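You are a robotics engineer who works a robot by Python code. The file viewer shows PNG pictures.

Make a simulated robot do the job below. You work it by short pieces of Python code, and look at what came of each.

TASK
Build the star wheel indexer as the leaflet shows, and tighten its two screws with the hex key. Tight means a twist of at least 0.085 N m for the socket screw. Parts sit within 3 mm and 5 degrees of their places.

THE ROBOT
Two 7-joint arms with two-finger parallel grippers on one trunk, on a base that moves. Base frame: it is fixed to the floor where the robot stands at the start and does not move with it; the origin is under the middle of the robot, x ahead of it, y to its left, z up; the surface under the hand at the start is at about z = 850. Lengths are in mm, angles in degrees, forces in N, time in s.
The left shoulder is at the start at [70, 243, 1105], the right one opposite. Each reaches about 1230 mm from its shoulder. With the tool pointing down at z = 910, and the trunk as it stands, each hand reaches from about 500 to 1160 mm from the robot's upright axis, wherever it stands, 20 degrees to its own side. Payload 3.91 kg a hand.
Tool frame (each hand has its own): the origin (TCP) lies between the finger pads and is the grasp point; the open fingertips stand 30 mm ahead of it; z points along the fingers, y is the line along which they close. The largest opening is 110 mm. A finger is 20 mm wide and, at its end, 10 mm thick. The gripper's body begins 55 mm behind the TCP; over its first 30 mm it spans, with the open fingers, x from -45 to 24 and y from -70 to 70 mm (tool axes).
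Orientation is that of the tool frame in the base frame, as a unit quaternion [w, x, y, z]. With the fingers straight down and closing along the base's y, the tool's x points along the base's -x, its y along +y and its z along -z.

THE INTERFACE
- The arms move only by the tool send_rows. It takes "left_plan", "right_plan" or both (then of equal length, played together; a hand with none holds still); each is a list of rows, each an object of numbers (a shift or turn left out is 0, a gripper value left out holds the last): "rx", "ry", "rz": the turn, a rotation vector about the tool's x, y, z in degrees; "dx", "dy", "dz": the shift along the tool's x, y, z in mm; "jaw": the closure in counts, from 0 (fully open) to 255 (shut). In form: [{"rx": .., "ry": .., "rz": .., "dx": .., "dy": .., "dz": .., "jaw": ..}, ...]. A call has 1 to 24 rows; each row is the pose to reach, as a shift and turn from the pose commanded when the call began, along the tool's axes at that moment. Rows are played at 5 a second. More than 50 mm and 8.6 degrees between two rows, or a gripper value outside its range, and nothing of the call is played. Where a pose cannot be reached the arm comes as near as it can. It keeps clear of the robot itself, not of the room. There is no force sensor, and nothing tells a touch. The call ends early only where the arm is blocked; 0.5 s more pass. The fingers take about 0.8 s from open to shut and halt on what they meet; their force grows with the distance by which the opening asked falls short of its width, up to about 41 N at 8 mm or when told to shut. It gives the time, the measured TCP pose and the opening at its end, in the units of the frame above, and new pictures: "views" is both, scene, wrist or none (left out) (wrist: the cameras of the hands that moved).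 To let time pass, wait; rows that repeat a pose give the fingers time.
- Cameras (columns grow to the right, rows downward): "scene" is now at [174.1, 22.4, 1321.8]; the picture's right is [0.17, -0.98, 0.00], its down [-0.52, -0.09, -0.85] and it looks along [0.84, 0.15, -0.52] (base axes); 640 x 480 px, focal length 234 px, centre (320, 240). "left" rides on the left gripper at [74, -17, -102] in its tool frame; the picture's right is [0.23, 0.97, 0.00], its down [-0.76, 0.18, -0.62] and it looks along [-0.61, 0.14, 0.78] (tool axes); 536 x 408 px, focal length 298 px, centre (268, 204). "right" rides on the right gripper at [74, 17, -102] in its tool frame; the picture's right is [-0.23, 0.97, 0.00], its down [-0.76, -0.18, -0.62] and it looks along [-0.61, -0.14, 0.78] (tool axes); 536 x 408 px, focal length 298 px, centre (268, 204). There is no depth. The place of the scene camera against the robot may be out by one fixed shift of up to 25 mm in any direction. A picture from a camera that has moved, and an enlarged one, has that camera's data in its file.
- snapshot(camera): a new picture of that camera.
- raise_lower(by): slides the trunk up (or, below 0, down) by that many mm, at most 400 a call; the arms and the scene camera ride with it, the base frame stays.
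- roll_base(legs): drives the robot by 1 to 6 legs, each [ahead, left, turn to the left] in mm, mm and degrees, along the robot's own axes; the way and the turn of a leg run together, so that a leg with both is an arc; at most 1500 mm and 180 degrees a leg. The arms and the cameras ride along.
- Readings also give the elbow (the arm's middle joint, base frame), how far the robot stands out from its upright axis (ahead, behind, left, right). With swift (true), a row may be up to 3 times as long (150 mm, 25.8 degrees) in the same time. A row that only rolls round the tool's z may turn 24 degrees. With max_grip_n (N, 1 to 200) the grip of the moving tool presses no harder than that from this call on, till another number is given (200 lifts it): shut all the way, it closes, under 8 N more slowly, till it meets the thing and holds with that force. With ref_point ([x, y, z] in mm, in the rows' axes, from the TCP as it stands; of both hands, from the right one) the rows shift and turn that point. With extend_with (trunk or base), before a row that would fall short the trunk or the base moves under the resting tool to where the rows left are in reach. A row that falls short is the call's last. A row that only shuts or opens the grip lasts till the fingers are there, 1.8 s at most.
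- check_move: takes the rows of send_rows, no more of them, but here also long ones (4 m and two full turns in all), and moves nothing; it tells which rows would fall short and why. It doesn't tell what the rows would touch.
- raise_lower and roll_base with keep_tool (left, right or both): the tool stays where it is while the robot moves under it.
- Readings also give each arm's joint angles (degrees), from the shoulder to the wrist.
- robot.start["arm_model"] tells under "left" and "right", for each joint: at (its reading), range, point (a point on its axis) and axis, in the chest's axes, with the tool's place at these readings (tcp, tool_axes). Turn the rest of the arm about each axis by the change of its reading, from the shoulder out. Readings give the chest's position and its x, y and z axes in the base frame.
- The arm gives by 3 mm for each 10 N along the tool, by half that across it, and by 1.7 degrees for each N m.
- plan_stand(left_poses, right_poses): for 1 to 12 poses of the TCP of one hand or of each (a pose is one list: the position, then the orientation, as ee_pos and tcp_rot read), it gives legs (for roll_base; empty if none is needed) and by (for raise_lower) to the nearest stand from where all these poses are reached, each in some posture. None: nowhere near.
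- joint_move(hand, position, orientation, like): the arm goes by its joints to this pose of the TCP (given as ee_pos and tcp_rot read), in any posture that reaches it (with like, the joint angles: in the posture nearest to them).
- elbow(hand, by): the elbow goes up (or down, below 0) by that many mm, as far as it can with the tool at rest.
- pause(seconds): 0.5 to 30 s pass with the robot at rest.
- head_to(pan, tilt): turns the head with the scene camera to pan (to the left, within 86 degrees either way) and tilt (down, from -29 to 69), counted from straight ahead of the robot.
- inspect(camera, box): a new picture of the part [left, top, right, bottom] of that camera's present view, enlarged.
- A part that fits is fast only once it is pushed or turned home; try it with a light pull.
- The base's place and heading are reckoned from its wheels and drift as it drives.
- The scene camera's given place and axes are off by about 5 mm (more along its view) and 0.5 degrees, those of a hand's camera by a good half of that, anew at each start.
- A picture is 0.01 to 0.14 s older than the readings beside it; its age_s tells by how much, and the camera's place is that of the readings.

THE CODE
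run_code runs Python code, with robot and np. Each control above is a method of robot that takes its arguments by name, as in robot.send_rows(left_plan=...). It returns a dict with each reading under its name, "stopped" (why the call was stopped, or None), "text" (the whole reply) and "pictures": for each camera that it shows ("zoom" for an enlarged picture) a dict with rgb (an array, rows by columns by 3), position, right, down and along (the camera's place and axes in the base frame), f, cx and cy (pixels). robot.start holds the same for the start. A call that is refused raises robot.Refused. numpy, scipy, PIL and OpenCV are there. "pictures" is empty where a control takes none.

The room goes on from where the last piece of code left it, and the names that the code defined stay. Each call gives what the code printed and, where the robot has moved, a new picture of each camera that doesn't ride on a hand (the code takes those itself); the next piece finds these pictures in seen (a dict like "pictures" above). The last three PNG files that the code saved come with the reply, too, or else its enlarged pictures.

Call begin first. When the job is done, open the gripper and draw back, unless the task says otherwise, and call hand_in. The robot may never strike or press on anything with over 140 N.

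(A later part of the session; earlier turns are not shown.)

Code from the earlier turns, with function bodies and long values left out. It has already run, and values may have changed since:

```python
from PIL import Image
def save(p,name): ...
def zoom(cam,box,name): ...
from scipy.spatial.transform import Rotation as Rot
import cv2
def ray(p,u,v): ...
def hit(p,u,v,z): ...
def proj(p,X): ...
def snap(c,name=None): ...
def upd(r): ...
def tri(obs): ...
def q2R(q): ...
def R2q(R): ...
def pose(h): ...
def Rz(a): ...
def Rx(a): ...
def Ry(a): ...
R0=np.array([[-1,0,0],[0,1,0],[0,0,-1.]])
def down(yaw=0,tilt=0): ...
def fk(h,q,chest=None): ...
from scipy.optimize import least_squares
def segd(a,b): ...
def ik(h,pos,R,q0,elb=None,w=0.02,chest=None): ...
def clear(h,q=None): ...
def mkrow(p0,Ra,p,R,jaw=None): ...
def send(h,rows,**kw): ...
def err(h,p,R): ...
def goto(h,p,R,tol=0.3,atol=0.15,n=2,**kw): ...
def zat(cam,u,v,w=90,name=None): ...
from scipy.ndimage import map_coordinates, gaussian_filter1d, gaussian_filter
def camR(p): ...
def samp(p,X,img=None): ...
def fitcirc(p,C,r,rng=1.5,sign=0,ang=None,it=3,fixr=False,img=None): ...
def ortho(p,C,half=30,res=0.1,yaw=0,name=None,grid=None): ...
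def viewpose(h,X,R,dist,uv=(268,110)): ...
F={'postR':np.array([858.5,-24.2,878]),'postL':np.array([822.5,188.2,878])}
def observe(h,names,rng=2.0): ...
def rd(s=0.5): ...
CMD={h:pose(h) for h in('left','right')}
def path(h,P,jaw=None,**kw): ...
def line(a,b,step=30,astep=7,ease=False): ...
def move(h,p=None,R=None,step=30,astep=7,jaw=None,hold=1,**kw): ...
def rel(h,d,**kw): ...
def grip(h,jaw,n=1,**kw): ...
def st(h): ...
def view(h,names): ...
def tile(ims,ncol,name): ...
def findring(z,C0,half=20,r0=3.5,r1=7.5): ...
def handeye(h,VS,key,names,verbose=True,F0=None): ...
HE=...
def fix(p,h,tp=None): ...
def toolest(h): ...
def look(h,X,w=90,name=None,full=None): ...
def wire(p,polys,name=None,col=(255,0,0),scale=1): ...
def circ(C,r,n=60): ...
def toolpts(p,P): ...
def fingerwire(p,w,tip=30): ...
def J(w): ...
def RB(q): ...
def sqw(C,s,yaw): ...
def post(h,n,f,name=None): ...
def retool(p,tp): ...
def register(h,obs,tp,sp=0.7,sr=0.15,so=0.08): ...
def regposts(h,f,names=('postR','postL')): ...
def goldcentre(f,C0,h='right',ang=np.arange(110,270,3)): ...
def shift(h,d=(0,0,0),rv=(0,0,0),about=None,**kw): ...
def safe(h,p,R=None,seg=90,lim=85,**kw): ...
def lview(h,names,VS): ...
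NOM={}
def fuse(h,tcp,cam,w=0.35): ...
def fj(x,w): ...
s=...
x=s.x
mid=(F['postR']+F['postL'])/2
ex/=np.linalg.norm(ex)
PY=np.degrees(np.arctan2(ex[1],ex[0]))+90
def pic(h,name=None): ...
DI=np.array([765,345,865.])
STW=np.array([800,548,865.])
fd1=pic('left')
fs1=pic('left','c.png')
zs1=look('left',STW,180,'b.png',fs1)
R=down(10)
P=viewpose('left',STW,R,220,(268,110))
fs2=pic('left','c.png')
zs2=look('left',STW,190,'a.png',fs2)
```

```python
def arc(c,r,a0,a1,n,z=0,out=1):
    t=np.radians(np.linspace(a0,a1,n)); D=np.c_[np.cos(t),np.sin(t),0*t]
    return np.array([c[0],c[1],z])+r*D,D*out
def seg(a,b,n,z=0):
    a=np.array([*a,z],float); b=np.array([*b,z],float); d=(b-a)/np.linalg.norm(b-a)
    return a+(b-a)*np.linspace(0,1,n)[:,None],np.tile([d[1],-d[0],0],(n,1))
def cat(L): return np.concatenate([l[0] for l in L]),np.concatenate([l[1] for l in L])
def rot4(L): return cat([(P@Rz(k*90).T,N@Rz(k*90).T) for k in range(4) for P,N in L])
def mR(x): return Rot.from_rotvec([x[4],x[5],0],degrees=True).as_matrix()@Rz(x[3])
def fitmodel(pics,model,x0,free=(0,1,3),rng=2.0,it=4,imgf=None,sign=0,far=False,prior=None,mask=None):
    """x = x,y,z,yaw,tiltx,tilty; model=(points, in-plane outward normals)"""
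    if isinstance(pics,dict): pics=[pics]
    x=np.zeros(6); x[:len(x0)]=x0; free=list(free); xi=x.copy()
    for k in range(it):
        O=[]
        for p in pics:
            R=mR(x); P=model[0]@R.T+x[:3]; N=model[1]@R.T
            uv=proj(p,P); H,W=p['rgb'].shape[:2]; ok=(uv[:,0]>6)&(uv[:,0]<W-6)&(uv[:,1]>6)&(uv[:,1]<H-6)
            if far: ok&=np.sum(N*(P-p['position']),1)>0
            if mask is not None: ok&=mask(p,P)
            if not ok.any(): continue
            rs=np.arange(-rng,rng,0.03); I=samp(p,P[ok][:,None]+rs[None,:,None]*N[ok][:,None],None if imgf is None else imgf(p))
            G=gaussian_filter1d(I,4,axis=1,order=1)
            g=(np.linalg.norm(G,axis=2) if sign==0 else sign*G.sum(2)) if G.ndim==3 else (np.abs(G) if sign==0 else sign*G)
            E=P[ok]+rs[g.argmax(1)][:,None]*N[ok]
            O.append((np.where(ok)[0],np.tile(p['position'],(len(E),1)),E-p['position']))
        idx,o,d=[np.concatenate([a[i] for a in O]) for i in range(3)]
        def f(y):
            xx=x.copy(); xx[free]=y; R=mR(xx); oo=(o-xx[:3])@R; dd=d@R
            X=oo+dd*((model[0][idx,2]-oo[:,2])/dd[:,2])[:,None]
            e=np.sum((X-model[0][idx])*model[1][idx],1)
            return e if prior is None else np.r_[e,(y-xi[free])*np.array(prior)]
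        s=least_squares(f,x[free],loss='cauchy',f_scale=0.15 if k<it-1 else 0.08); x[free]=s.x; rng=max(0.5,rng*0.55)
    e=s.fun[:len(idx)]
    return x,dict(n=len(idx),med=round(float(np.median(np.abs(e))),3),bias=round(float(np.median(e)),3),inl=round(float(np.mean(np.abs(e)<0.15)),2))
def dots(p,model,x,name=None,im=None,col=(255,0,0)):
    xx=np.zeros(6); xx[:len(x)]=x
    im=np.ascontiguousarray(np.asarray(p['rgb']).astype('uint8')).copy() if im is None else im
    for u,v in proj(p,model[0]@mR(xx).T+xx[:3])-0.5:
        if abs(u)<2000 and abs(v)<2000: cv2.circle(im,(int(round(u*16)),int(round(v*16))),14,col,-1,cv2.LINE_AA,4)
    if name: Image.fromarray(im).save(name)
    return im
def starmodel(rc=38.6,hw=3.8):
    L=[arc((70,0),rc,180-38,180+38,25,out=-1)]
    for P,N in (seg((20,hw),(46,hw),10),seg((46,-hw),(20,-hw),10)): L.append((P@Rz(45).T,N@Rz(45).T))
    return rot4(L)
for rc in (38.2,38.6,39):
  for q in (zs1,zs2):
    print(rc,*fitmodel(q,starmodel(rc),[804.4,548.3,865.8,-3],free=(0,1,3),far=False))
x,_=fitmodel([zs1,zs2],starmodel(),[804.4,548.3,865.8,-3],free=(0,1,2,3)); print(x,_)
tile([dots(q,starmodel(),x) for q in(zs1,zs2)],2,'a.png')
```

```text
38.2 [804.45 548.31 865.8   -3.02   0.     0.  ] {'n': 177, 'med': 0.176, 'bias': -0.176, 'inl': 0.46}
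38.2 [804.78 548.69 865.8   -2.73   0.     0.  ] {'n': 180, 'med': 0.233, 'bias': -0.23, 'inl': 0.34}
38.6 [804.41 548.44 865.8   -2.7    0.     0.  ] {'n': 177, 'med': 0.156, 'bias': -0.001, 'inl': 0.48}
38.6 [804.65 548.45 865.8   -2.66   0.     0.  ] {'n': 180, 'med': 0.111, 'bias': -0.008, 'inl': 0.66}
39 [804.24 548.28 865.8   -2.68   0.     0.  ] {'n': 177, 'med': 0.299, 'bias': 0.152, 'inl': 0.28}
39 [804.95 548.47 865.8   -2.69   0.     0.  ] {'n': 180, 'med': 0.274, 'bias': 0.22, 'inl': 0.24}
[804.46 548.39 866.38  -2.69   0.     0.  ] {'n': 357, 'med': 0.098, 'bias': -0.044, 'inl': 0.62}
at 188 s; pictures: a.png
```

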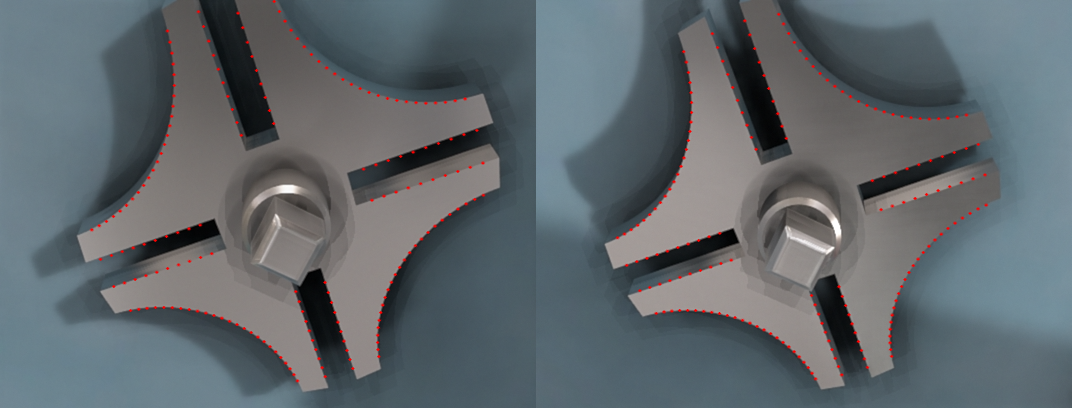

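```python
SM=starmodel(38.5,4.0)
def ypr(R): return Rot.from_matrix(R@R0.T).as_euler('ZYX',degrees=True)
grip('left',J(34))
move('left',[804.5+1.5,548.4-1.3,925],down(-2.5),step=15); rd(); st('left')
f=pic('left'); z=look('left',[804.5,548.4,866],260,full=f)
def nofinger(w):
    def m(p,P):
        uv=proj(p,P); ok=np.ones(len(P),bool)
        for s in(1,-1):
            B=np.array([[a,s*(w/2+b),c] for a in(-12,12) for b,c in((-1,31),(12,31),(-1,-55),(17,5),(24,-55))])
            hull=cv2.convexHull(proj(p,toolpts(p,B)).astype('float32'))
            ok&=np.array([cv2.pointPolygonTest(hull,(float(u),float(v)),False)<0 for u,v in uv])
        fu=(uv[:,0]-p['cx'])/p['f']*297.8+268; fv=(uv[:,1]-p['cy'])/p['f']*297.8+204
        lim=(218+fu*0.15) if p['h']=='left' else (298-fu*0.135)
        return ok&(fv<lim)
    return m
x,q=fitmodel(z,SM,[804.5,548.4,866.4,-2.7],free=(0,1,3),mask=nofinger(34)); print(x,q)
print('in tool',f['tool'][1].T@(x[:3]-f['tool'][0]),'yaw rel',x[3]-ypr(f['tool'][1])[0])
dots(z,SM,x,'a.png',im=wire(z,fingerwire(z,34)));
```

```text
off cmd by [-2.9  0.9  0.8] [-0.12 -0.11 -0.25]
left p [803.4 547.7 925.9] ypr [-2.64  0.    0.  ] meas-cmd [-2.6  0.6  0.9] [-0.   -0.   -0.14] w 33.5 q [88.2, 58.0, -119.1, 82.1, 93.2, -59.1, 21.0] t 190.9 {'fore': 148, 'upper': 327, 'hand': 248, 'cam': 179}
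[803.78 548.05 866.4   -2.66   0.     0.  ] {'n': 123, 'med': 0.044, 'bias': 0.037, 'inl': 0.95}
in tool [-0.23 -0.1  59.91] yaw rel -0.05291195402340554
at 191 s; pictures: scene, a.png
```

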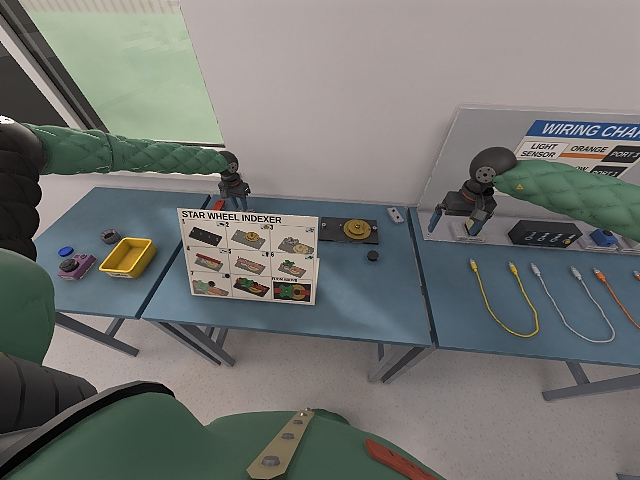

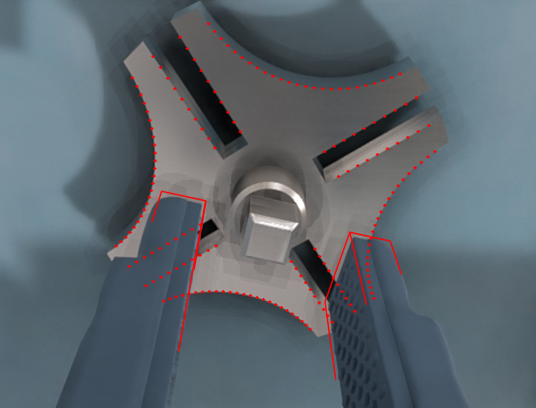

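```python
shift('left',[0.2,0,-15.5],step=6); grip('left',255,max_grip_n=40); rd(); st('left')
def starfit(f,x0,free=(0,1,2,3)):
    z=retool(look('left',x0[:3],290,full=f),f['tool'])
    x,q=fitmodel(z,SM,x0,free=free,mask=nofinger(12)); P,R=f['tool']
    print(' star',x,q,'in tool',R.T@(x[:3]-P),'yaw rel',round(x[3]-ypr(R)[0],2),'tool',ypr(R)); return x,z
f=pic('left'); x,z=starfit(f,[804,548.2,866.4,-2.7])
shift('left',[0,0,60],step=12); rd(); st('left')
f=pic('left'); x,z=starfit(f,x+[0,0,60,0,0,0]); x2,z=starfit(f,x,(0,1,2,3,4,5))
heldS=f['tool'][1].T@(x[:3]-f['tool'][0])
dots(z,SM,x,'a.png');
```

```text
off cmd by [-2.1  2.8  1.3] [-0.   -0.   -0.14]
left p [806.1 548.1 910.3] ypr [-2.64  0.    0.  ] meas-cmd [-0.1  1.   0.8] [-0.   -0.   -0.14] w 11.7 q [86.7, 57.4, -118.7, 80.9, 93.2, -58.1, 20.5] t 193.7 {'fore': 139, 'upper': 317, 'hand': 249, 'cam': 183}
 star [805.33 548.72 866.56  -2.56   0.     0.  ] {'n': 111, 'med': 0.041, 'bias': 0.011, 'inl': 0.9} in tool [ 0.41 -0.26 43.87] yaw rel 0.06 tool [-2.62 -0.01 -0.01]
left p [804.5 548.4 970.5] ypr [-2.64  0.    0.  ] meas-cmd [-1.7  1.3  1. ] [-0.   -0.   -0.14] w 11.7 q [90.5, 59.8, -117.4, 84.5, 92.8, -62.8, 21.3] t 196.0 {'fore': 174, 'upper': 350, 'hand': 249, 'cam': 177}
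 star [803.83 548.39 926.62  -2.47   0.     0.  ] {'n': 111, 'med': 0.055, 'bias': -0.032, 'inl': 0.88} in tool [ 0.35 -0.19 44.05] yaw rel 0.12 tool [-2.59  0.    0.01]
 star [803.87 548.4  926.63  -2.59  -0.32  -0.2 ] {'n': 111, 'med': 0.048, 'bias': -0.029, 'inl': 0.96} in tool [ 0.32 -0.18 44.04] yaw rel -0.0 tool [-2.59  0.    0.01]
at 196 s; pictures: scene, a.png
```

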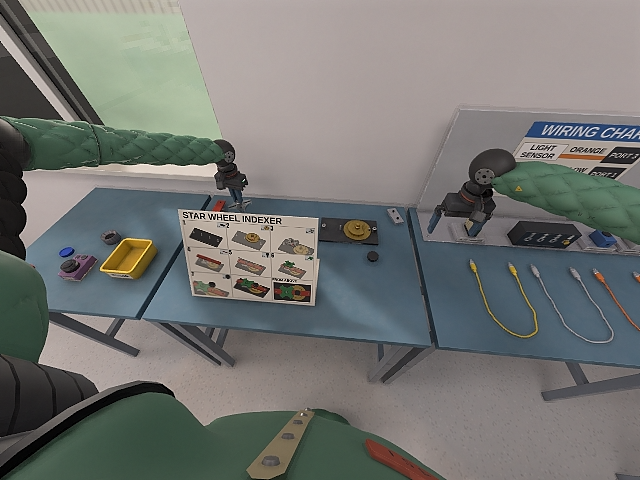

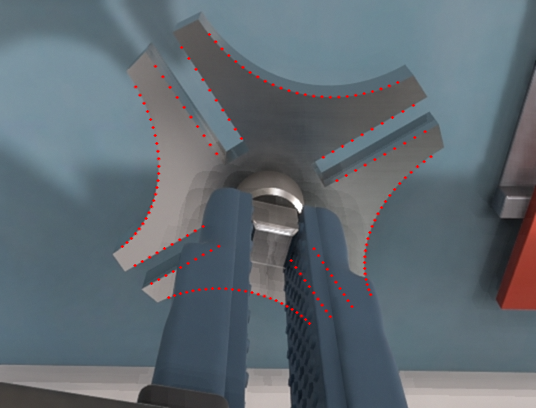

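```python
R=down(PY+0.1)
tgt=F['pinL'][:2]-(R@heldS)[:2]+[1.2,-1.3]
print(safe('left',[815,330,990],R),safe('left',np.r_[tgt,990],R))
move('left',np.r_[tgt,955],R,step=12); rd(); st('left')
def post(h,n,f,name=None):
    z=retool(look(h,F[n],90,full=f),f['tool']); C0,m=findring(z,F[n],half=16,r1=8); C,r,e=fitcirc(z,C0,3.2,rng=1,sign=1)
    print('  ',n,'off',(C-F[n])[:2],'r',round(r,3),'e',round(e,3)); return C,z
f=pic('left','a.png'); tp=regposts('left',f); f=retool(f,tp)
x,z=starfit(f,[*toolpts(f,heldS),PY]); print('to pin',F['pinL']-x[:3],PY-x[3])
```

```text
off cmd by [-1.83  1.67  4.17] [ 0.23  0.23 -0.1 ]
  off cmd by [-2.26 -1.28 -3.  ] [ 0.23  0.02 -0.  ]
True True
left p [830.1 114.8 953.4] ypr [ 9.76 -0.02  0.23] meas-cmd [-1.46  1.02 -1.6 ] [ 0.23  0.02 -0.  ] w 11.7 q [86.2, 29.9, -113.3, 87.6, 86.8, -64.6, 68.9] t 207.6 {'fore': 173, 'upper': 254, 'hand': 213, 'cam': 146}
   postR off [ 0.7  -0.52] r 3.189 e 0.011
   postL off [0.43 0.18] r 3.184 e 0.003
  reg [-0.27  0.06 -0.54  0.04  0.02 -0.02] res [ 0.01 -0.   -0.   -0.  ]
 star [829.55 114.97 908.93   9.75   0.     0.  ] {'n': 111, 'med': 0.038, 'bias': 0.015, 'inl': 0.97} in tool [ 0.44 -0.16 43.82] yaw rel 0.04 tool [ 9.71 -0.    0.32]
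to pin [  0.51  -0.14 -21.77] -0.08749618418168481
at 208 s; pictures: scene, a.png
```

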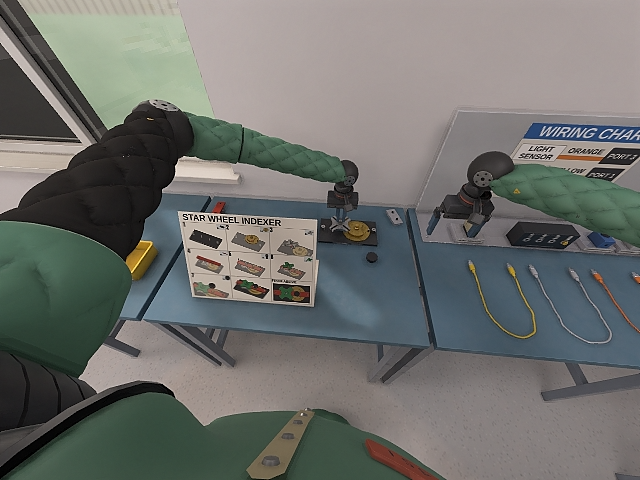

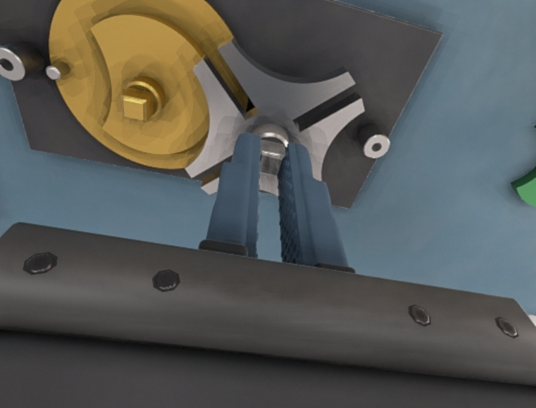

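```python
def starcheck(names=('postL',)):
    f=pic('left'); tp=regposts('left',f,names); f=retool(f,tp)
    x,z=starfit(f,[*toolpts(f,heldS),PY]); print('to pin',F['pinL']-x[:3],round(PY-x[3],2),'lag',round(tp[0][2]-CMD['left'][0][2],2)); return x,z,f
shift('left',[0.5,-0.14,-5],[-0.1,0,-0.08],about=x[:3],step=3); rd()
x,z,f=starcheck()
d=F['pinL']-x[:3]
shift('left',[d[0],d[1],-11],step=3); rd(); st('left')
x,z,f=starcheck(); save(z,'a.png')
```

```text
postL off [-0.12 -0.64] r 3.175 e 0.006
  reg [ 0.01  0.41  0.26  0.04  0.   -0.  ] res [0. 0.]
 star [829.64 114.39 904.86   9.84   0.     0.  ] {'n': 111, 'med': 0.043, 'bias': 0.014, 'inl': 0.95} in tool [ 0.45 -0.16 43.79] yaw rel 0.04 tool [ 9.8  -0.01  0.31]
to pin [  0.41   0.43 -17.7 ] -0.18 lag -1.35
  off cmd by [-3.18  1.15 -1.7 ] [0.33 0.02 0.19]
left p [829.3 115.2 937.4] ypr [ 9.87 -0.02  0.23] meas-cmd [-3.18  1.05 -1.6 ] [0.33 0.02 0.19] w 11.7 q [85.2, 29.3, -113.9, 86.5, 86.4, -63.5, 68.7] t 210.9 {'fore': 164, 'upper': 247, 'hand': 213, 'cam': 148}
   postL off [-0.72  0.22] r 3.176 e 0.006
  reg [ 0.63 -0.25  0.06 -0.01 -0.03 -0.03] res [-0.01  0.01]
 star [830.15 114.67 893.76   9.78   0.     0.  ] {'n': 111, 'med': 0.041, 'bias': 0.029, 'inl': 0.96} in tool [ 0.5  -0.09 43.66] yaw rel 0.01 tool [ 9.77 -0.02  0.23]
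to pin [-0.09  0.16 -6.6 ] -0.13 lag -1.59
at 211 s; pictures: scene, a.png
```

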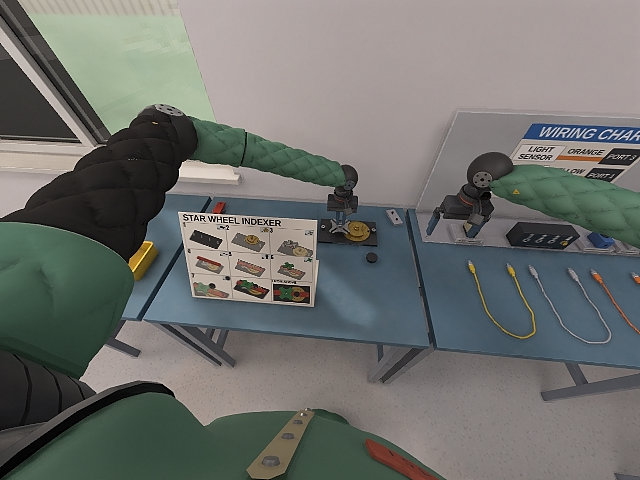

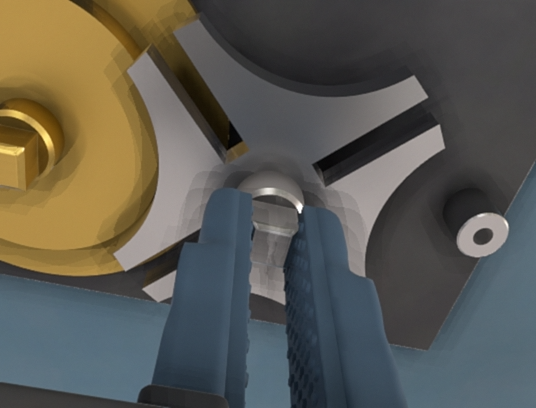

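```python
shift('left',[0,0,-8],[0,0,-0.1],step=3); rd()
x,z,f=starcheck()
if f['tool'][0][2]-CMD['left'][0][2]<0:
    shift('left',[0,0,-5],step=3); rd(); x,z,f=starcheck()
    shift('left',[0,0,-3],step=3); rd(); x,z,f=starcheck()
save(z,'a.png')
```

```text
off cmd by [-1.08  1.55  3.5 ] [-0.02  0.1  -0.06]
   postL off [0.03 0.23] r 3.197 e 0.007
  reg [ 0.01 -0.15 -0.09 -0.01 -0.    0.  ] res [-0. -0.]
 star [830.58 114.73 890.28   9.96   0.     0.  ] {'n': 111, 'med': 0.051, 'bias': 0.009, 'inl': 0.84} in tool [ 0.56 -0.6  43.95] yaw rel 0.33 tool [ 9.64  0.14 -0.09]
to pin [-0.53  0.1  -3.13] -0.31 lag 3.23
at 213 s; pictures: scene, a.png
```

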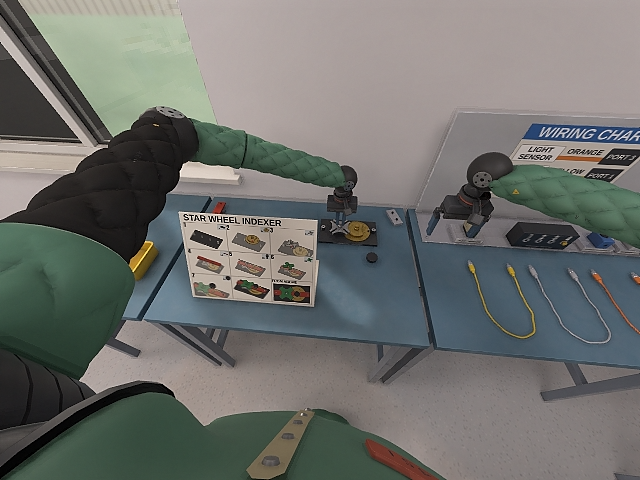

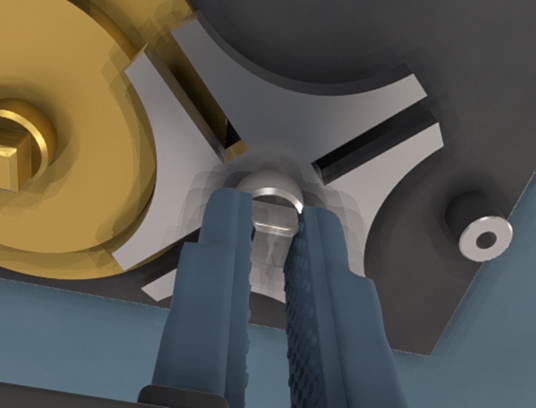

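```python
shift('left',[0,0,6],step=3); rd()
x,z,f=starcheck(); x2,_=starfit(f,x,(0,1,2,3,4,5))
zg=retool(look('left',F['gold']+[0,0,10],260,full=f),f['tool'])
for zz in (881.3,882,882.7):
    print(fitcirc(zg,[841.8,45.9,zz],38,rng=1.5,ang=np.r_[np.arange(-30,50,3),np.arange(150,230,3)]))
print(fitcirc(zg,[841.8,45.9,871],56,rng=1.5,ang=np.r_[np.arange(-80,40,3),np.arange(160,280,3)],img=RB(zg)))
tile([wire(zg,[circ([841.8,45.9,882],38)]),dots(zg,SM,x)],2,'a.png')
```

```text
postL off [ 0.37 -0.41] r 3.183 e 0.004
  reg [-0.37  0.33  0.08  0.02  0.02  0.02] res [ 0.01 -0.  ]
 star [830.5  115.05 893.02   9.68   0.     0.  ] {'n': 111, 'med': 0.048, 'bias': 0.012, 'inl': 0.95} in tool [ 0.64 -0.27 43.69] yaw rel 0.0 tool [9.68 0.03 0.19]
to pin [-0.44 -0.22 -5.87] -0.02 lag -0.3
 star [830.34 115.08 893.04   9.76  -0.32   0.77] {'n': 112, 'med': 0.044, 'bias': 0.014, 'inl': 0.99} in tool [ 0.79 -0.2  43.67] yaw rel 0.08 tool [9.68 0.03 0.19]
(array([842.21,  45.03, 881.3 ]), np.float64(38.4087011855182), 0.0228300697852184)
(array([841.86,  45.21, 882.  ]), np.float64(38.23606619533078), 0.023643663104721213)
(array([841.51,  45.39, 882.7 ]), np.float64(38.06099319132046), 0.021976707639545623)
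(array([841.75,  45.3 , 871.  ]), np.float64(56.15284106060915), 0.06026738649788044)
at 215 s; pictures: scene, a.png
```

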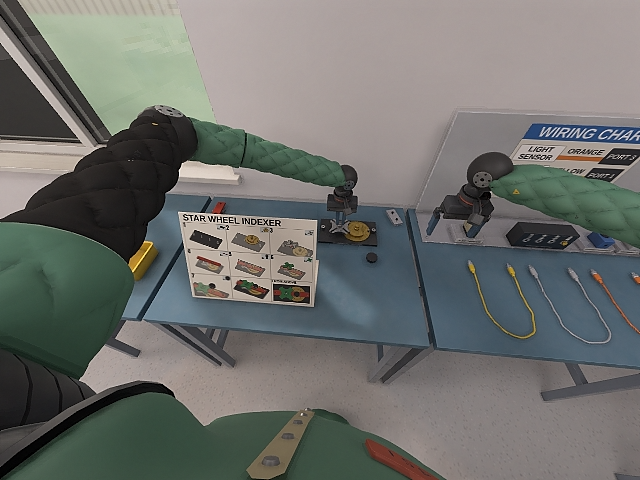

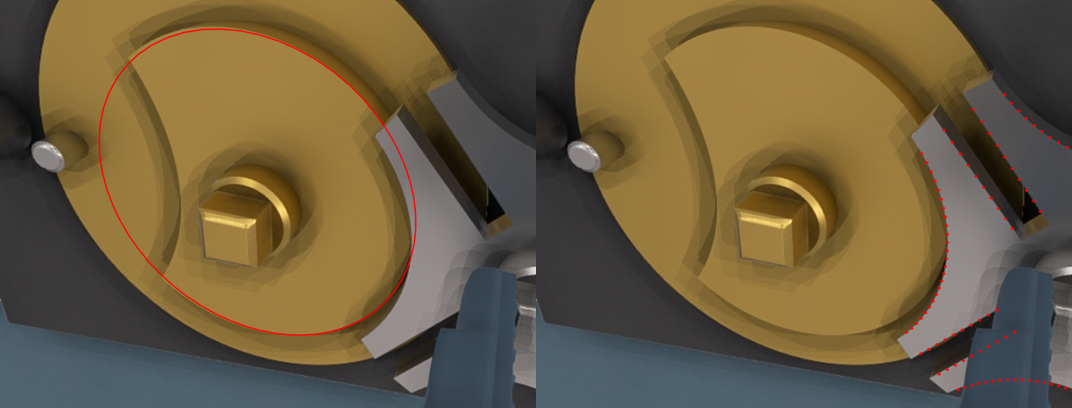

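```python
ey=np.array([-ex[1],ex[0],0]); print(ey)
def gap(f,x):
    zg=retool(look('left',F['gold']+[0,0,10],260,full=f),f['tool'])
    C,r,e=fitcirc(zg,[841.8,45.5,882.3],38.1,rng=1.2,ang=np.r_[np.arange(-30,50,3),np.arange(150,230,3)])
    Hc=x[:3]+Rz(x[3])@[0,-70,0]; d=Hc-C; print('  disc',C,round(r,2),'hollow-disc: radial',round(d@ex,2),'tang',round(d@ey,2)); return d
shift('left',[-0.4,0,0],[0,-0.3,-0.3],about=x[:3],step=3); rd()
x,z,f=starcheck(); d=gap(f,x)
shift('left',[0,0,-5],step=2); rd()
x,z,f=starcheck(); d=gap(f,x); save(z,'a.png')
```

```text
[0.99 0.17 0.  ]
   postL off [ 0.29 -0.39] r 3.184 e 0.004
  reg [-0.3   0.3   0.09  0.02  0.01  0.01] res [ 0.01 -0.  ]
 star [830.3  115.08 892.52   9.22   0.     0.  ] {'n': 111, 'med': 0.049, 'bias': 0.034, 'inl': 0.96} in tool [ 0.7  -0.24 43.76] yaw rel 0.09 tool [ 9.13 -0.38  0.11]
to pin [-0.25 -0.25 -5.37] 0.44 lag -0.73
  disc [841.55  45.35 882.3 ] 38.13 hollow-disc: radial -0.63 tang 0.07
   postL off [-0.24  0.58] r 3.185 e 0.006
  reg [ 0.29 -0.42 -0.17 -0.03 -0.01 -0.01] res [-0.01 -0.  ]
 star [830.32 115.19 887.46   9.2    0.     0.  ] {'n': 111, 'med': 0.038, 'bias': 0.013, 'inl': 0.96} in tool [ 0.7  -0.25 43.76] yaw rel 0.09 tool [ 9.12 -0.42  0.09]
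to pin [-0.26 -0.37 -0.31] 0.46 lag -0.78
  disc [841.59  45.49 882.3 ] 38.11 hollow-disc: radial -0.6 tang 0.03
at 218 s; pictures: scene, a.png
```

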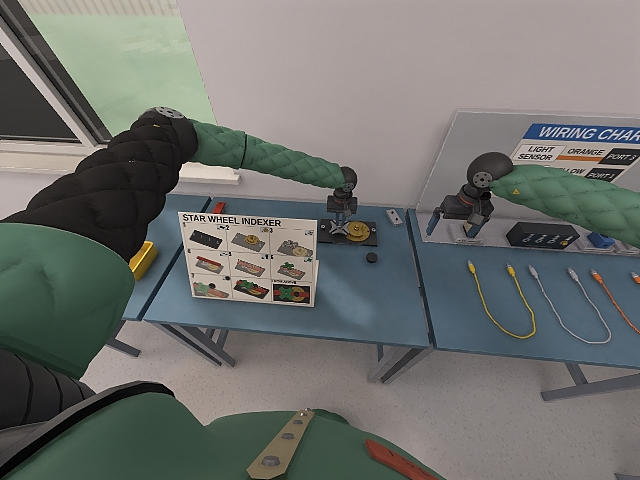

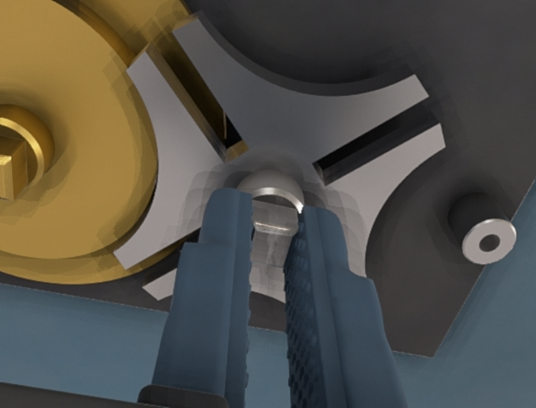

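```python
shift('left',[0,0,-6],step=2); rd()
x,z,f=starcheck()
shift('left',[0,0,-3.5],step=2); rd()
x,z,f=starcheck(); save(z,'a.png')
```

```text
postL off [1.07 0.89] r 3.205 e 0.003
  reg [-0.74 -0.4  -0.57 -0.05  0.02  0.04] res [-0.   -0.01]
 star [830.08 114.78 882.61   9.25   0.     0.  ] {'n': 111, 'med': 0.038, 'bias': 0.011, 'inl': 0.93} in tool [ 0.77 -0.29 43.6 ] yaw rel 0.11 tool [ 9.14 -0.46  0.01]
to pin [-0.02  0.05  4.54] 0.41 lag 0.2
   postL off [ 0.01 -0.12] r 3.179 e 0.006
  reg [-0.03  0.08  0.05  0.01  0.    0.  ] res [0. 0.]
 star [830.17 115.06 880.84   9.19   0.     0.  ] {'n': 111, 'med': 0.04, 'bias': 0.018, 'inl': 0.97} in tool [ 0.78 -0.27 43.61] yaw rel 0.1 tool [ 9.09 -0.51  0.1 ]
to pin [-0.12 -0.24  6.31] 0.46 lag 1.95
at 221 s; pictures: scene, a.png
```

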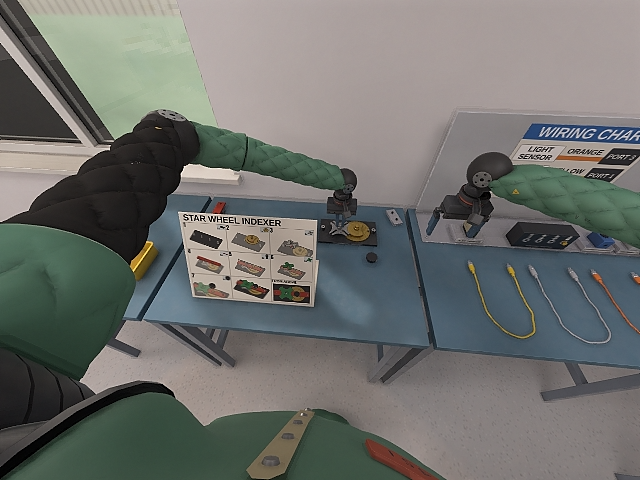

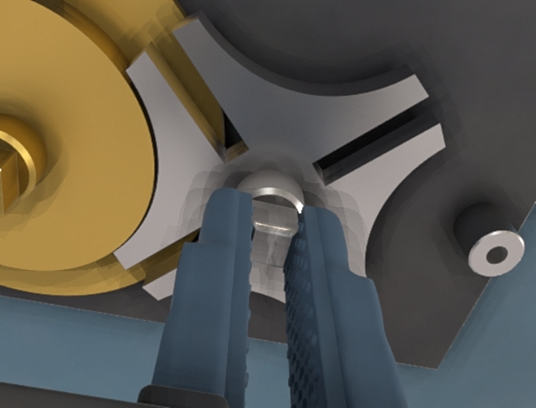

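```python
shift('left',[0,0,2],step=2); grip('left',J(34)); shift('left',[0,0,75],step=15); grip('left',0); rd()
f=pic('left'); tp=regposts('left',f); f=retool(f,tp)
z=retool(look('left',mid,330,full=f),tp)
x,q=fitmodel(z,SM,[830.1,114.9,880.8,9.2],free=(0,1,2,3)); print(x,q); XS=x.copy()
dots(z,SM,x,'a.png')
BR=np.array([745,670,875.])
R=down(-80); print(safe('left',[800,330,1030],down(-35)))
P=viewpose('left',BR,R,310,(268,110)); print(P,safe('left',P,R)); rd(); st('left')
fb1=pic('left','b.png')
```

```text
postR off [ 0.05 -1.38] r 3.193 e 0.014
   postL off [-0.1  -0.41] r 3.185 e 0.004
  reg [ 0.3   0.58 -0.88  0.1  -0.02  0.04] res [ 0.01  0.   -0.01 -0.  ]
[830.06 115.12 880.64   9.36   0.     0.  ] {'n': 180, 'med': 0.074, 'bias': 0.058, 'inl': 0.76}
True
[ 730.22  701.77 1062.47] True
left p [ 729.4  704.1 1063.3] ypr [-80.02   0.18  -0.15] meas-cmd [-0.82  2.33  0.83] [ 0.15  0.18 -0.02] w 109.7 q [89.3, 74.9, -106.9, 86.1, 90.8, -72.2, -68.8] t 238.9 {'fore': 246, 'upper': 454, 'hand': 225, 'cam': 274}
at 239 s; pictures: scene, a.png, b.png
```

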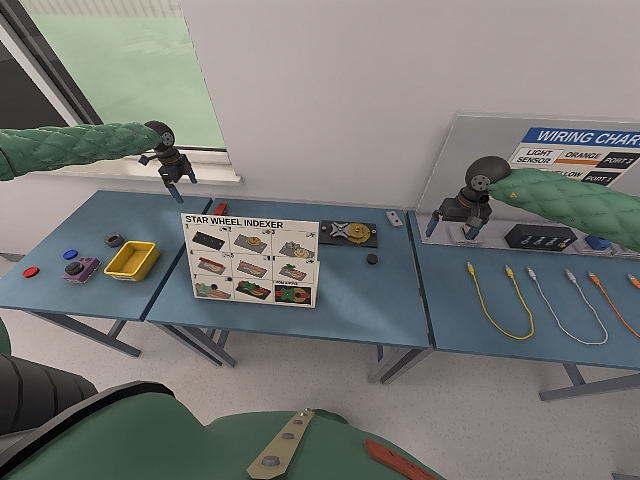

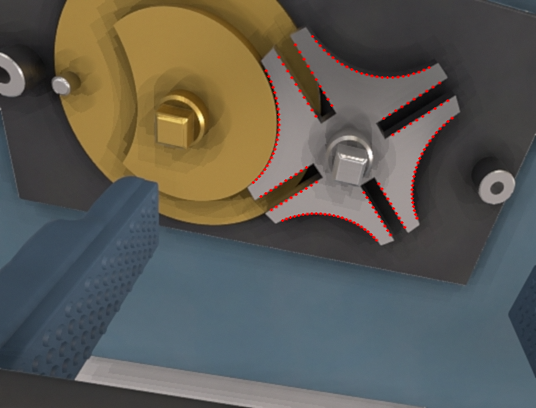

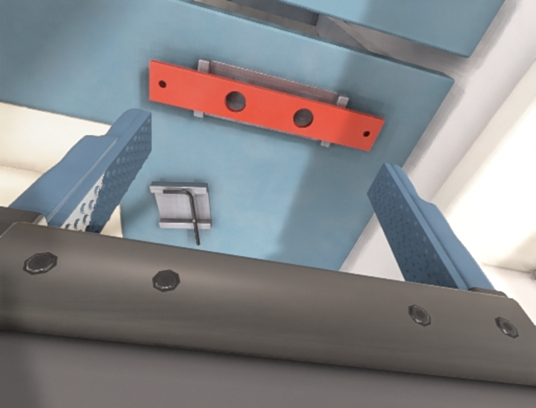

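```python
def RG(q): a=np.asarray(q['rgb'],float); return a[...,0]-a[...,1]
zs=[fix(zat('left',u,v,90),'left',fb1['tool']) for u,v in((163,84),(235,101),(304,118),(367,133))]
for zz in (872,876,880):
    Cs=[fitcirc(q,hit(fb1,u,v,zz),r,rng=1.5,img=RG(q),sign=1) for q,(u,v),r in zip(zs,((163,84),(235,101),(304,118),(367,133)),(3.5,10.5,10.5,3.5))]
    print(zz,[(c[0][:2],round(c[1],2),round(c[2],2)) for c in Cs],np.linalg.norm(Cs[0][0]-Cs[3][0]),np.linalg.norm(Cs[1][0]-Cs[2][0]))
tile([q['rgb'] for q in zs],2,'a.png')
```

```text
872 [(array([642.35, 650.58]), np.float64(3.65), 0.02), (array([711.35, 662.06]), np.float64(10.58), 0.04), (array([780.37, 673.51]), np.float64(10.58), 0.03), (array([849.39, 684.9 ]), np.float64(3.65), 0.04)] 209.862014300481 69.97127329082795
876 [(array([643.13, 652.22]), np.float64(3.6), 0.02), (array([711.19, 663.55]), np.float64(10.44), 0.04), (array([779.27, 674.84]), np.float64(10.44), 0.04), (array([847.33, 686.07]), np.float64(3.6), 0.04)] 206.98166424415916 69.0090087181578
880 [(array([643.92, 653.86]), np.float64(3.55), 0.02), (array([711.02, 665.03]), np.float64(10.29), 0.04), (array([778.16, 676.16]), np.float64(10.29), 0.03), (array([845.28, 687.23]), np.float64(3.55), 0.04)] 204.10317747001235 68.05050013327158
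at 239 s; pictures: a.png
```

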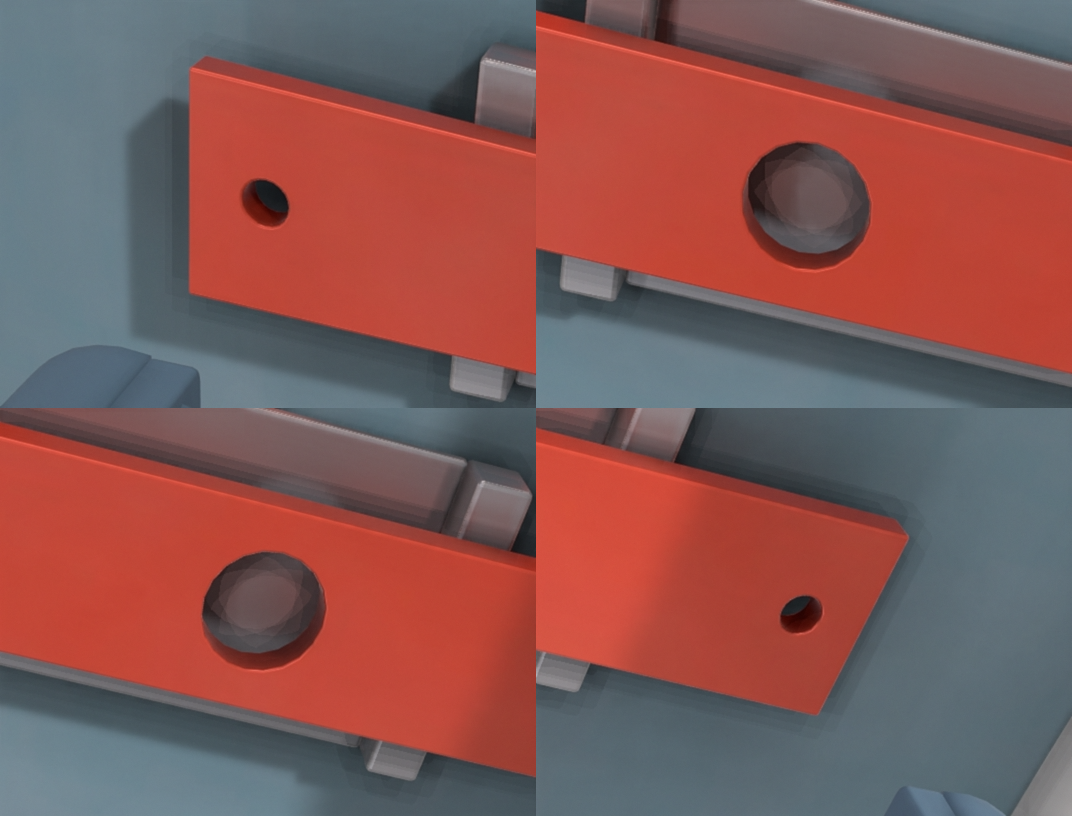

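```python
def bridgemodel(hw=18,hl=117,rb=10.5,rs=3.6):
    L=[arc((s*35,0),rb,0,352,45,out=-1) for s in(1,-1)]+[arc((s*105,0),rs,0,345,24,out=-1) for s in(1,-1)]
    L+=[seg((-hl+2,-hw),(hl-2,-hw),60),seg((hl-2,hw),(-hl+2,hw),60),seg((hl,-hw+2),(hl,hw-2),14),seg((-hl,hw-2),(-hl,-hw+2),14)]
    return cat(L)
def RC(q): return np.asarray(q['rgb'],float)[...,0]
for q,(u,v),r in zip(zs,((163,84),(235,101),(304,118),(367,133)),(3.5,10.5,10.5,3.5)): print(fitcirc(q,hit(fb1,u,v,872),r,rng=1.0,img=RC(q),sign=1))
print(hit(zs[0],190,69,872),hit(zs[0],190,293,872),hit(zs[3],907-536,535-408,872),hit(zs[3],818-536,715-408,872))
print('thick',[ (zz,hit(zs[0],205,56,zz)) for zz in (864,865,866,867)])
BM=bridgemodel()
xb,q=fitmodel(zs,BM,[745.9,668.2,872,9.4],free=(0,1,2,3),imgf=RC,rng=1.5); print(xb,q)
tile([dots(q,BM,xb) for q in zs],2,'a.png')
```

```text
(array([642.33, 650.55, 872.  ]), np.float64(3.6507106883376377), 0.03798735800100661)
(array([711.4 , 662.03, 872.  ]), np.float64(10.6148540028253), 0.05286044744859453)
(array([780.42, 673.46, 872.  ]), np.float64(10.59205327565309), 0.05624641212597137)
(array([849.44, 684.86, 872.  ]), np.float64(3.6405793792399983), 0.04754836063489143)
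[627.83 666.02 872.  ] [633.65 631.17 872.  ] [857.57 704.55 872.  ] [864.02 669.38 872.  ]
thick [(864, array([627.7 , 666.01, 864.  ])), (865, array([627.94, 666.36, 865.  ])), (866, array([628.18, 666.71, 866.  ])), (867, array([628.42, 667.05, 867.  ]))]
[745.95 667.64 871.68   9.4    0.     0.  ] {'n': 320, 'med': 0.063, 'bias': -0.052, 'inl': 0.76}
at 239 s; pictures: a.png
```

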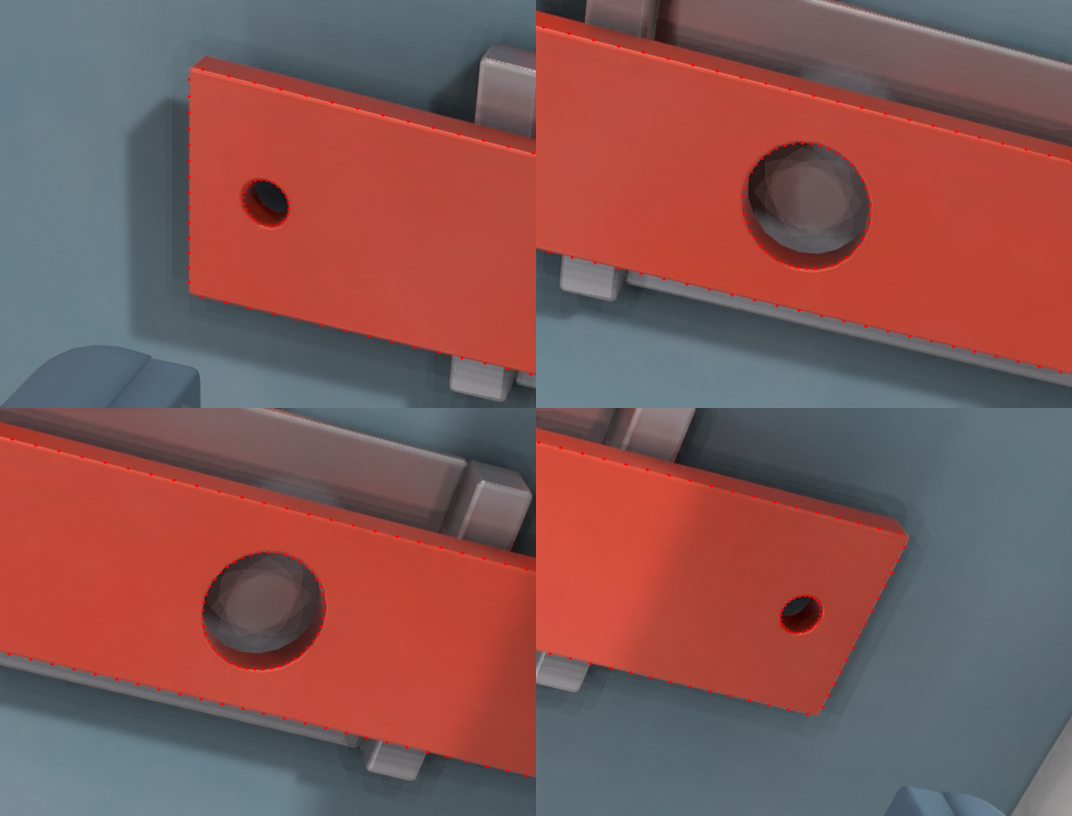

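```python
grip('left',J(60))
print(safe('left',[747.5,666,980],down(9.5))); move('left',[747.5,666,915],step=15); rd(); st('left')
def bridgefit(h,f,x0,w,free=(0,1,2,3),ss=(-35,35),wz=200,rng=1.5):
    x0=np.r_[x0,0,0][:6]
    Z=[retool(look(h,x0[:3]+Rz(x0[3])@[s,0,0],wz,full=f),f['tool']) for s in ss]
    x,q=fitmodel(Z,BM,x0,free=free,imgf=RC,mask=nofinger(w),rng=rng); P,R=f['tool']
    print(' bridge',x,q,'in tool',R.T@(x[:3]-P),'tool',ypr(R)); return x,Z
f=pic('left'); x,Z=bridgefit('left',f,xb,60,rng=2.5)
tile([dots(z,BM,x,im=wire(z,fingerwire(z,60),col=(0,255,0)),col=(255,255,0)) for z in Z],2,'a.png'); save(f,'b.png')
```

```text
off cmd by [-0.94  0.28  3.21] [-0.09  0.13 -0.29]
True
  off cmd by [-0.9  2.9  2.4] [0.21 0.25 0.02]
left p [746.6 668.6 917.6] ypr [9.52 0.21 0.25] meas-cmd [-0.9  2.6  2.6] [0.21 0.25 0.02] w 59.5 q [78.2, 67.3, -108.0, 79.8, 90.1, -60.5, 22.7] t 248.5 {'fore': 157, 'upper': 378, 'hand': 222, 'cam': 157}
 bridge [745.83 667.52 872.     9.52   0.     0.  ] {'n': 180, 'med': 0.041, 'bias': -0.023, 'inl': 0.83} in tool [ 0.3  -1.08 46.01] tool [9.51 0.2  0.24]
at 249 s; pictures: scene, a.png, b.png
```

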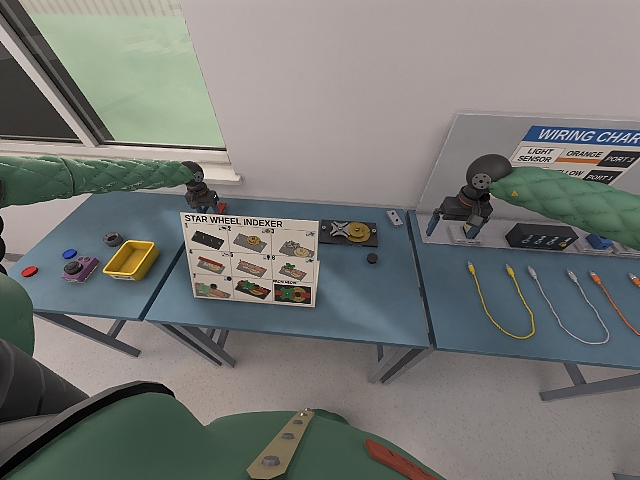

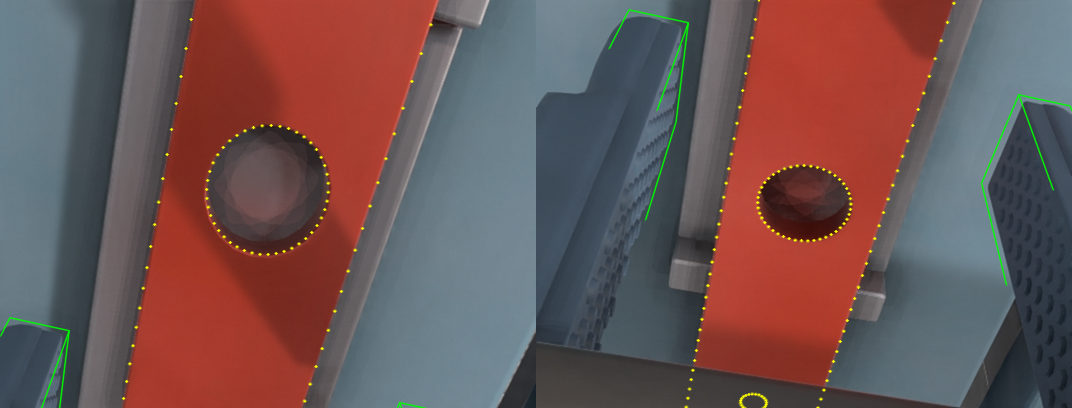

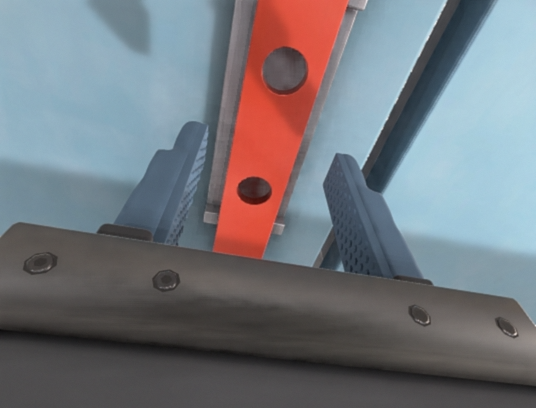

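```python
shift('left',np.r_[(CMD['left'][1]@[0.3,-1.0,0])[:2],-23.7],[-0.2,-0.2,0],step=6); rd()
f=pic('left'); x,Z=bridgefit('left',f,xb,60,rng=2.5)
hz=(f['tool'][1].T@(x[:3]-f['tool'][0]))
if abs(hz[2]-22.3)>0.5 or abs(hz[1])>0.5: shift('left',CMD['left'][1]@[0,hz[1],hz[2]-22.3],step=3)
grip('left',255,max_grip_n=40); rd(); st('left')
f=pic('left'); x,Z=bridgefit('left',f,x,36,rng=2)
shift('left',[0,0,70],step=12); rd(); st('left')
f=pic('left','b.png'); x,Z=bridgefit('left',f,x+[0,0,70,0,0,0],36,rng=2.5); x2,Z=bridgefit('left',f,x,36,free=(0,1,2,3,4,5))
```

```text
bridge [745.83 667.47 871.87   9.56   0.     0.  ] {'n': 162, 'med': 0.059, 'bias': -0.024, 'inl': 0.79} in tool [ 0.05  0.31 21.08] tool [ 9.51 -0.24  0.28]
left p [745.9 665.9 894. ] ypr [ 9.4  -0.13  0.22] meas-cmd [-1.41  0.62  1.48] [ 0.44  0.1  -0.1 ] w 35.4 q [76.0, 66.3, -107.6, 78.4, 90.0, -58.5, 22.6] t 252.8 {'fore': 146, 'upper': 366, 'hand': 221, 'cam': 163}
 bridge [745.85 665.97 871.45   9.46   0.     0.  ] {'n': 126, 'med': 0.061, 'bias': -0.048, 'inl': 0.76} in tool [-0.32 -0.19 22.76] tool [ 9.43 -0.13  0.22]
left p [747.3 666.7 964.7] ypr [ 9.4  -0.11 -0.01] meas-cmd [-0.01  1.42  2.18] [ 0.21  0.09 -0.1 ] w 35.4 q [82.4, 69.5, -107.9, 83.0, 90.0, -64.3, 23.5] t 255.3 {'fore': 178, 'upper': 399, 'hand': 222, 'cam': 153}
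 bridge [747.18 666.62 942.07   9.23   0.     0.  ] {'n': 127, 'med': 0.089, 'bias': -0.076, 'inl': 0.63} in tool [-0.18 -0.05 22.57] tool [ 9.41 -0.11 -0.02]
 bridge [747.73 666.79 941.08   9.26   0.38  -0.48] {'n': 127, 'med': 0.064, 'bias': -0.056, 'inl': 0.64} in tool [-0.75  0.03 23.56] tool [ 9.41 -0.11 -0.02]
at 255 s; pictures: scene, b.png
```

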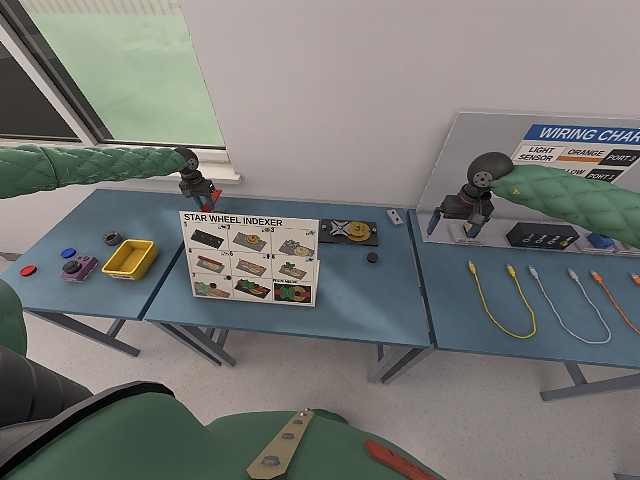

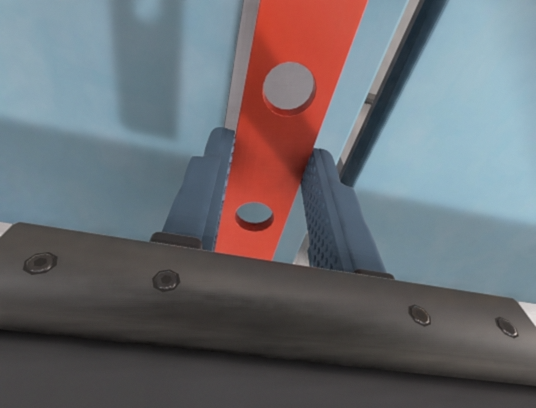

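```python
heldB=np.array([-0.25,-0.1,22.7])
R=down(PY-90+0.15)
move('left',[770,600,985],down(-35),astep=5); 
print(safe('left',[800,450,985],R,astep=5),safe('left',np.r_[mid[:2]+[1.3,-1.2],985],R)); st('left')
move('left',np.r_[mid[:2]+[1.3,-1.2],945],step=12); rd(); st('left')
Rr=down(50); Cam=F['postR']+150*ex+[0,0,200]; Pr=Cam-Rr@HE['right'][0]; print(Pr)
grip('right',255); move('right',Pr+[0,-40,40],Rr); move('right',Pr,Rr); rd(); st('right')
fl=pic('left','a.png'); fr=pic('right','b.png')
```

```text
off cmd by [-2.29  2.77  1.3 ] [0.24 0.1  0.01]
True True
left p [834.5  79.9 985.1] ypr [-80.18   0.25  -0.06] meas-cmd [-2.74  0.86  0.1 ] [0.24 0.1  0.01] w 35.4 q [83.5, 29.0, -105.2, 87.6, 84.2, -71.4, -19.8] t 270.0 {'fore': 181, 'upper': 233, 'hand': 227, 'cam': 203}
left p [835.5  80.7 944. ] ypr [-80.18   0.25  -0.06] meas-cmd [-1.74  1.66 -1.  ] [0.24 0.1  0.01] w 35.4 q [81.4, 27.9, -106.5, 85.4, 83.0, -68.9, -20.2] t 272.2 {'fore': 157, 'upper': 214, 'hand': 227, 'cam': 202}
[ 939.58 -122.07  982.22]
  off cmd by [-2.5  0.1 -4.5] [ 0.37 -0.31 -0.24]
  off cmd by [-49.98 -14.83  17.38] [ 0.25 -0.26 -9.14]
  off cmd by [-43.08 -15.83  15.78] [ 0.25 -0.26 -9.14]
right p [ 896.7 -137.8  997.8] ypr [40.86 -0.21 -0.08] meas-cmd [-42.88 -15.73  15.58] [ 0.1  -0.21 -9.14] w 0.0 q [84.4, 30.2, -104.9, 80.1, -92.5, 70.8, -169.7] t 279.1 {'fore': 411, 'upper': 653, 'hand': 403, 'cam': 407}
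at 279 s; pictures: scene, a.png, b.png
```

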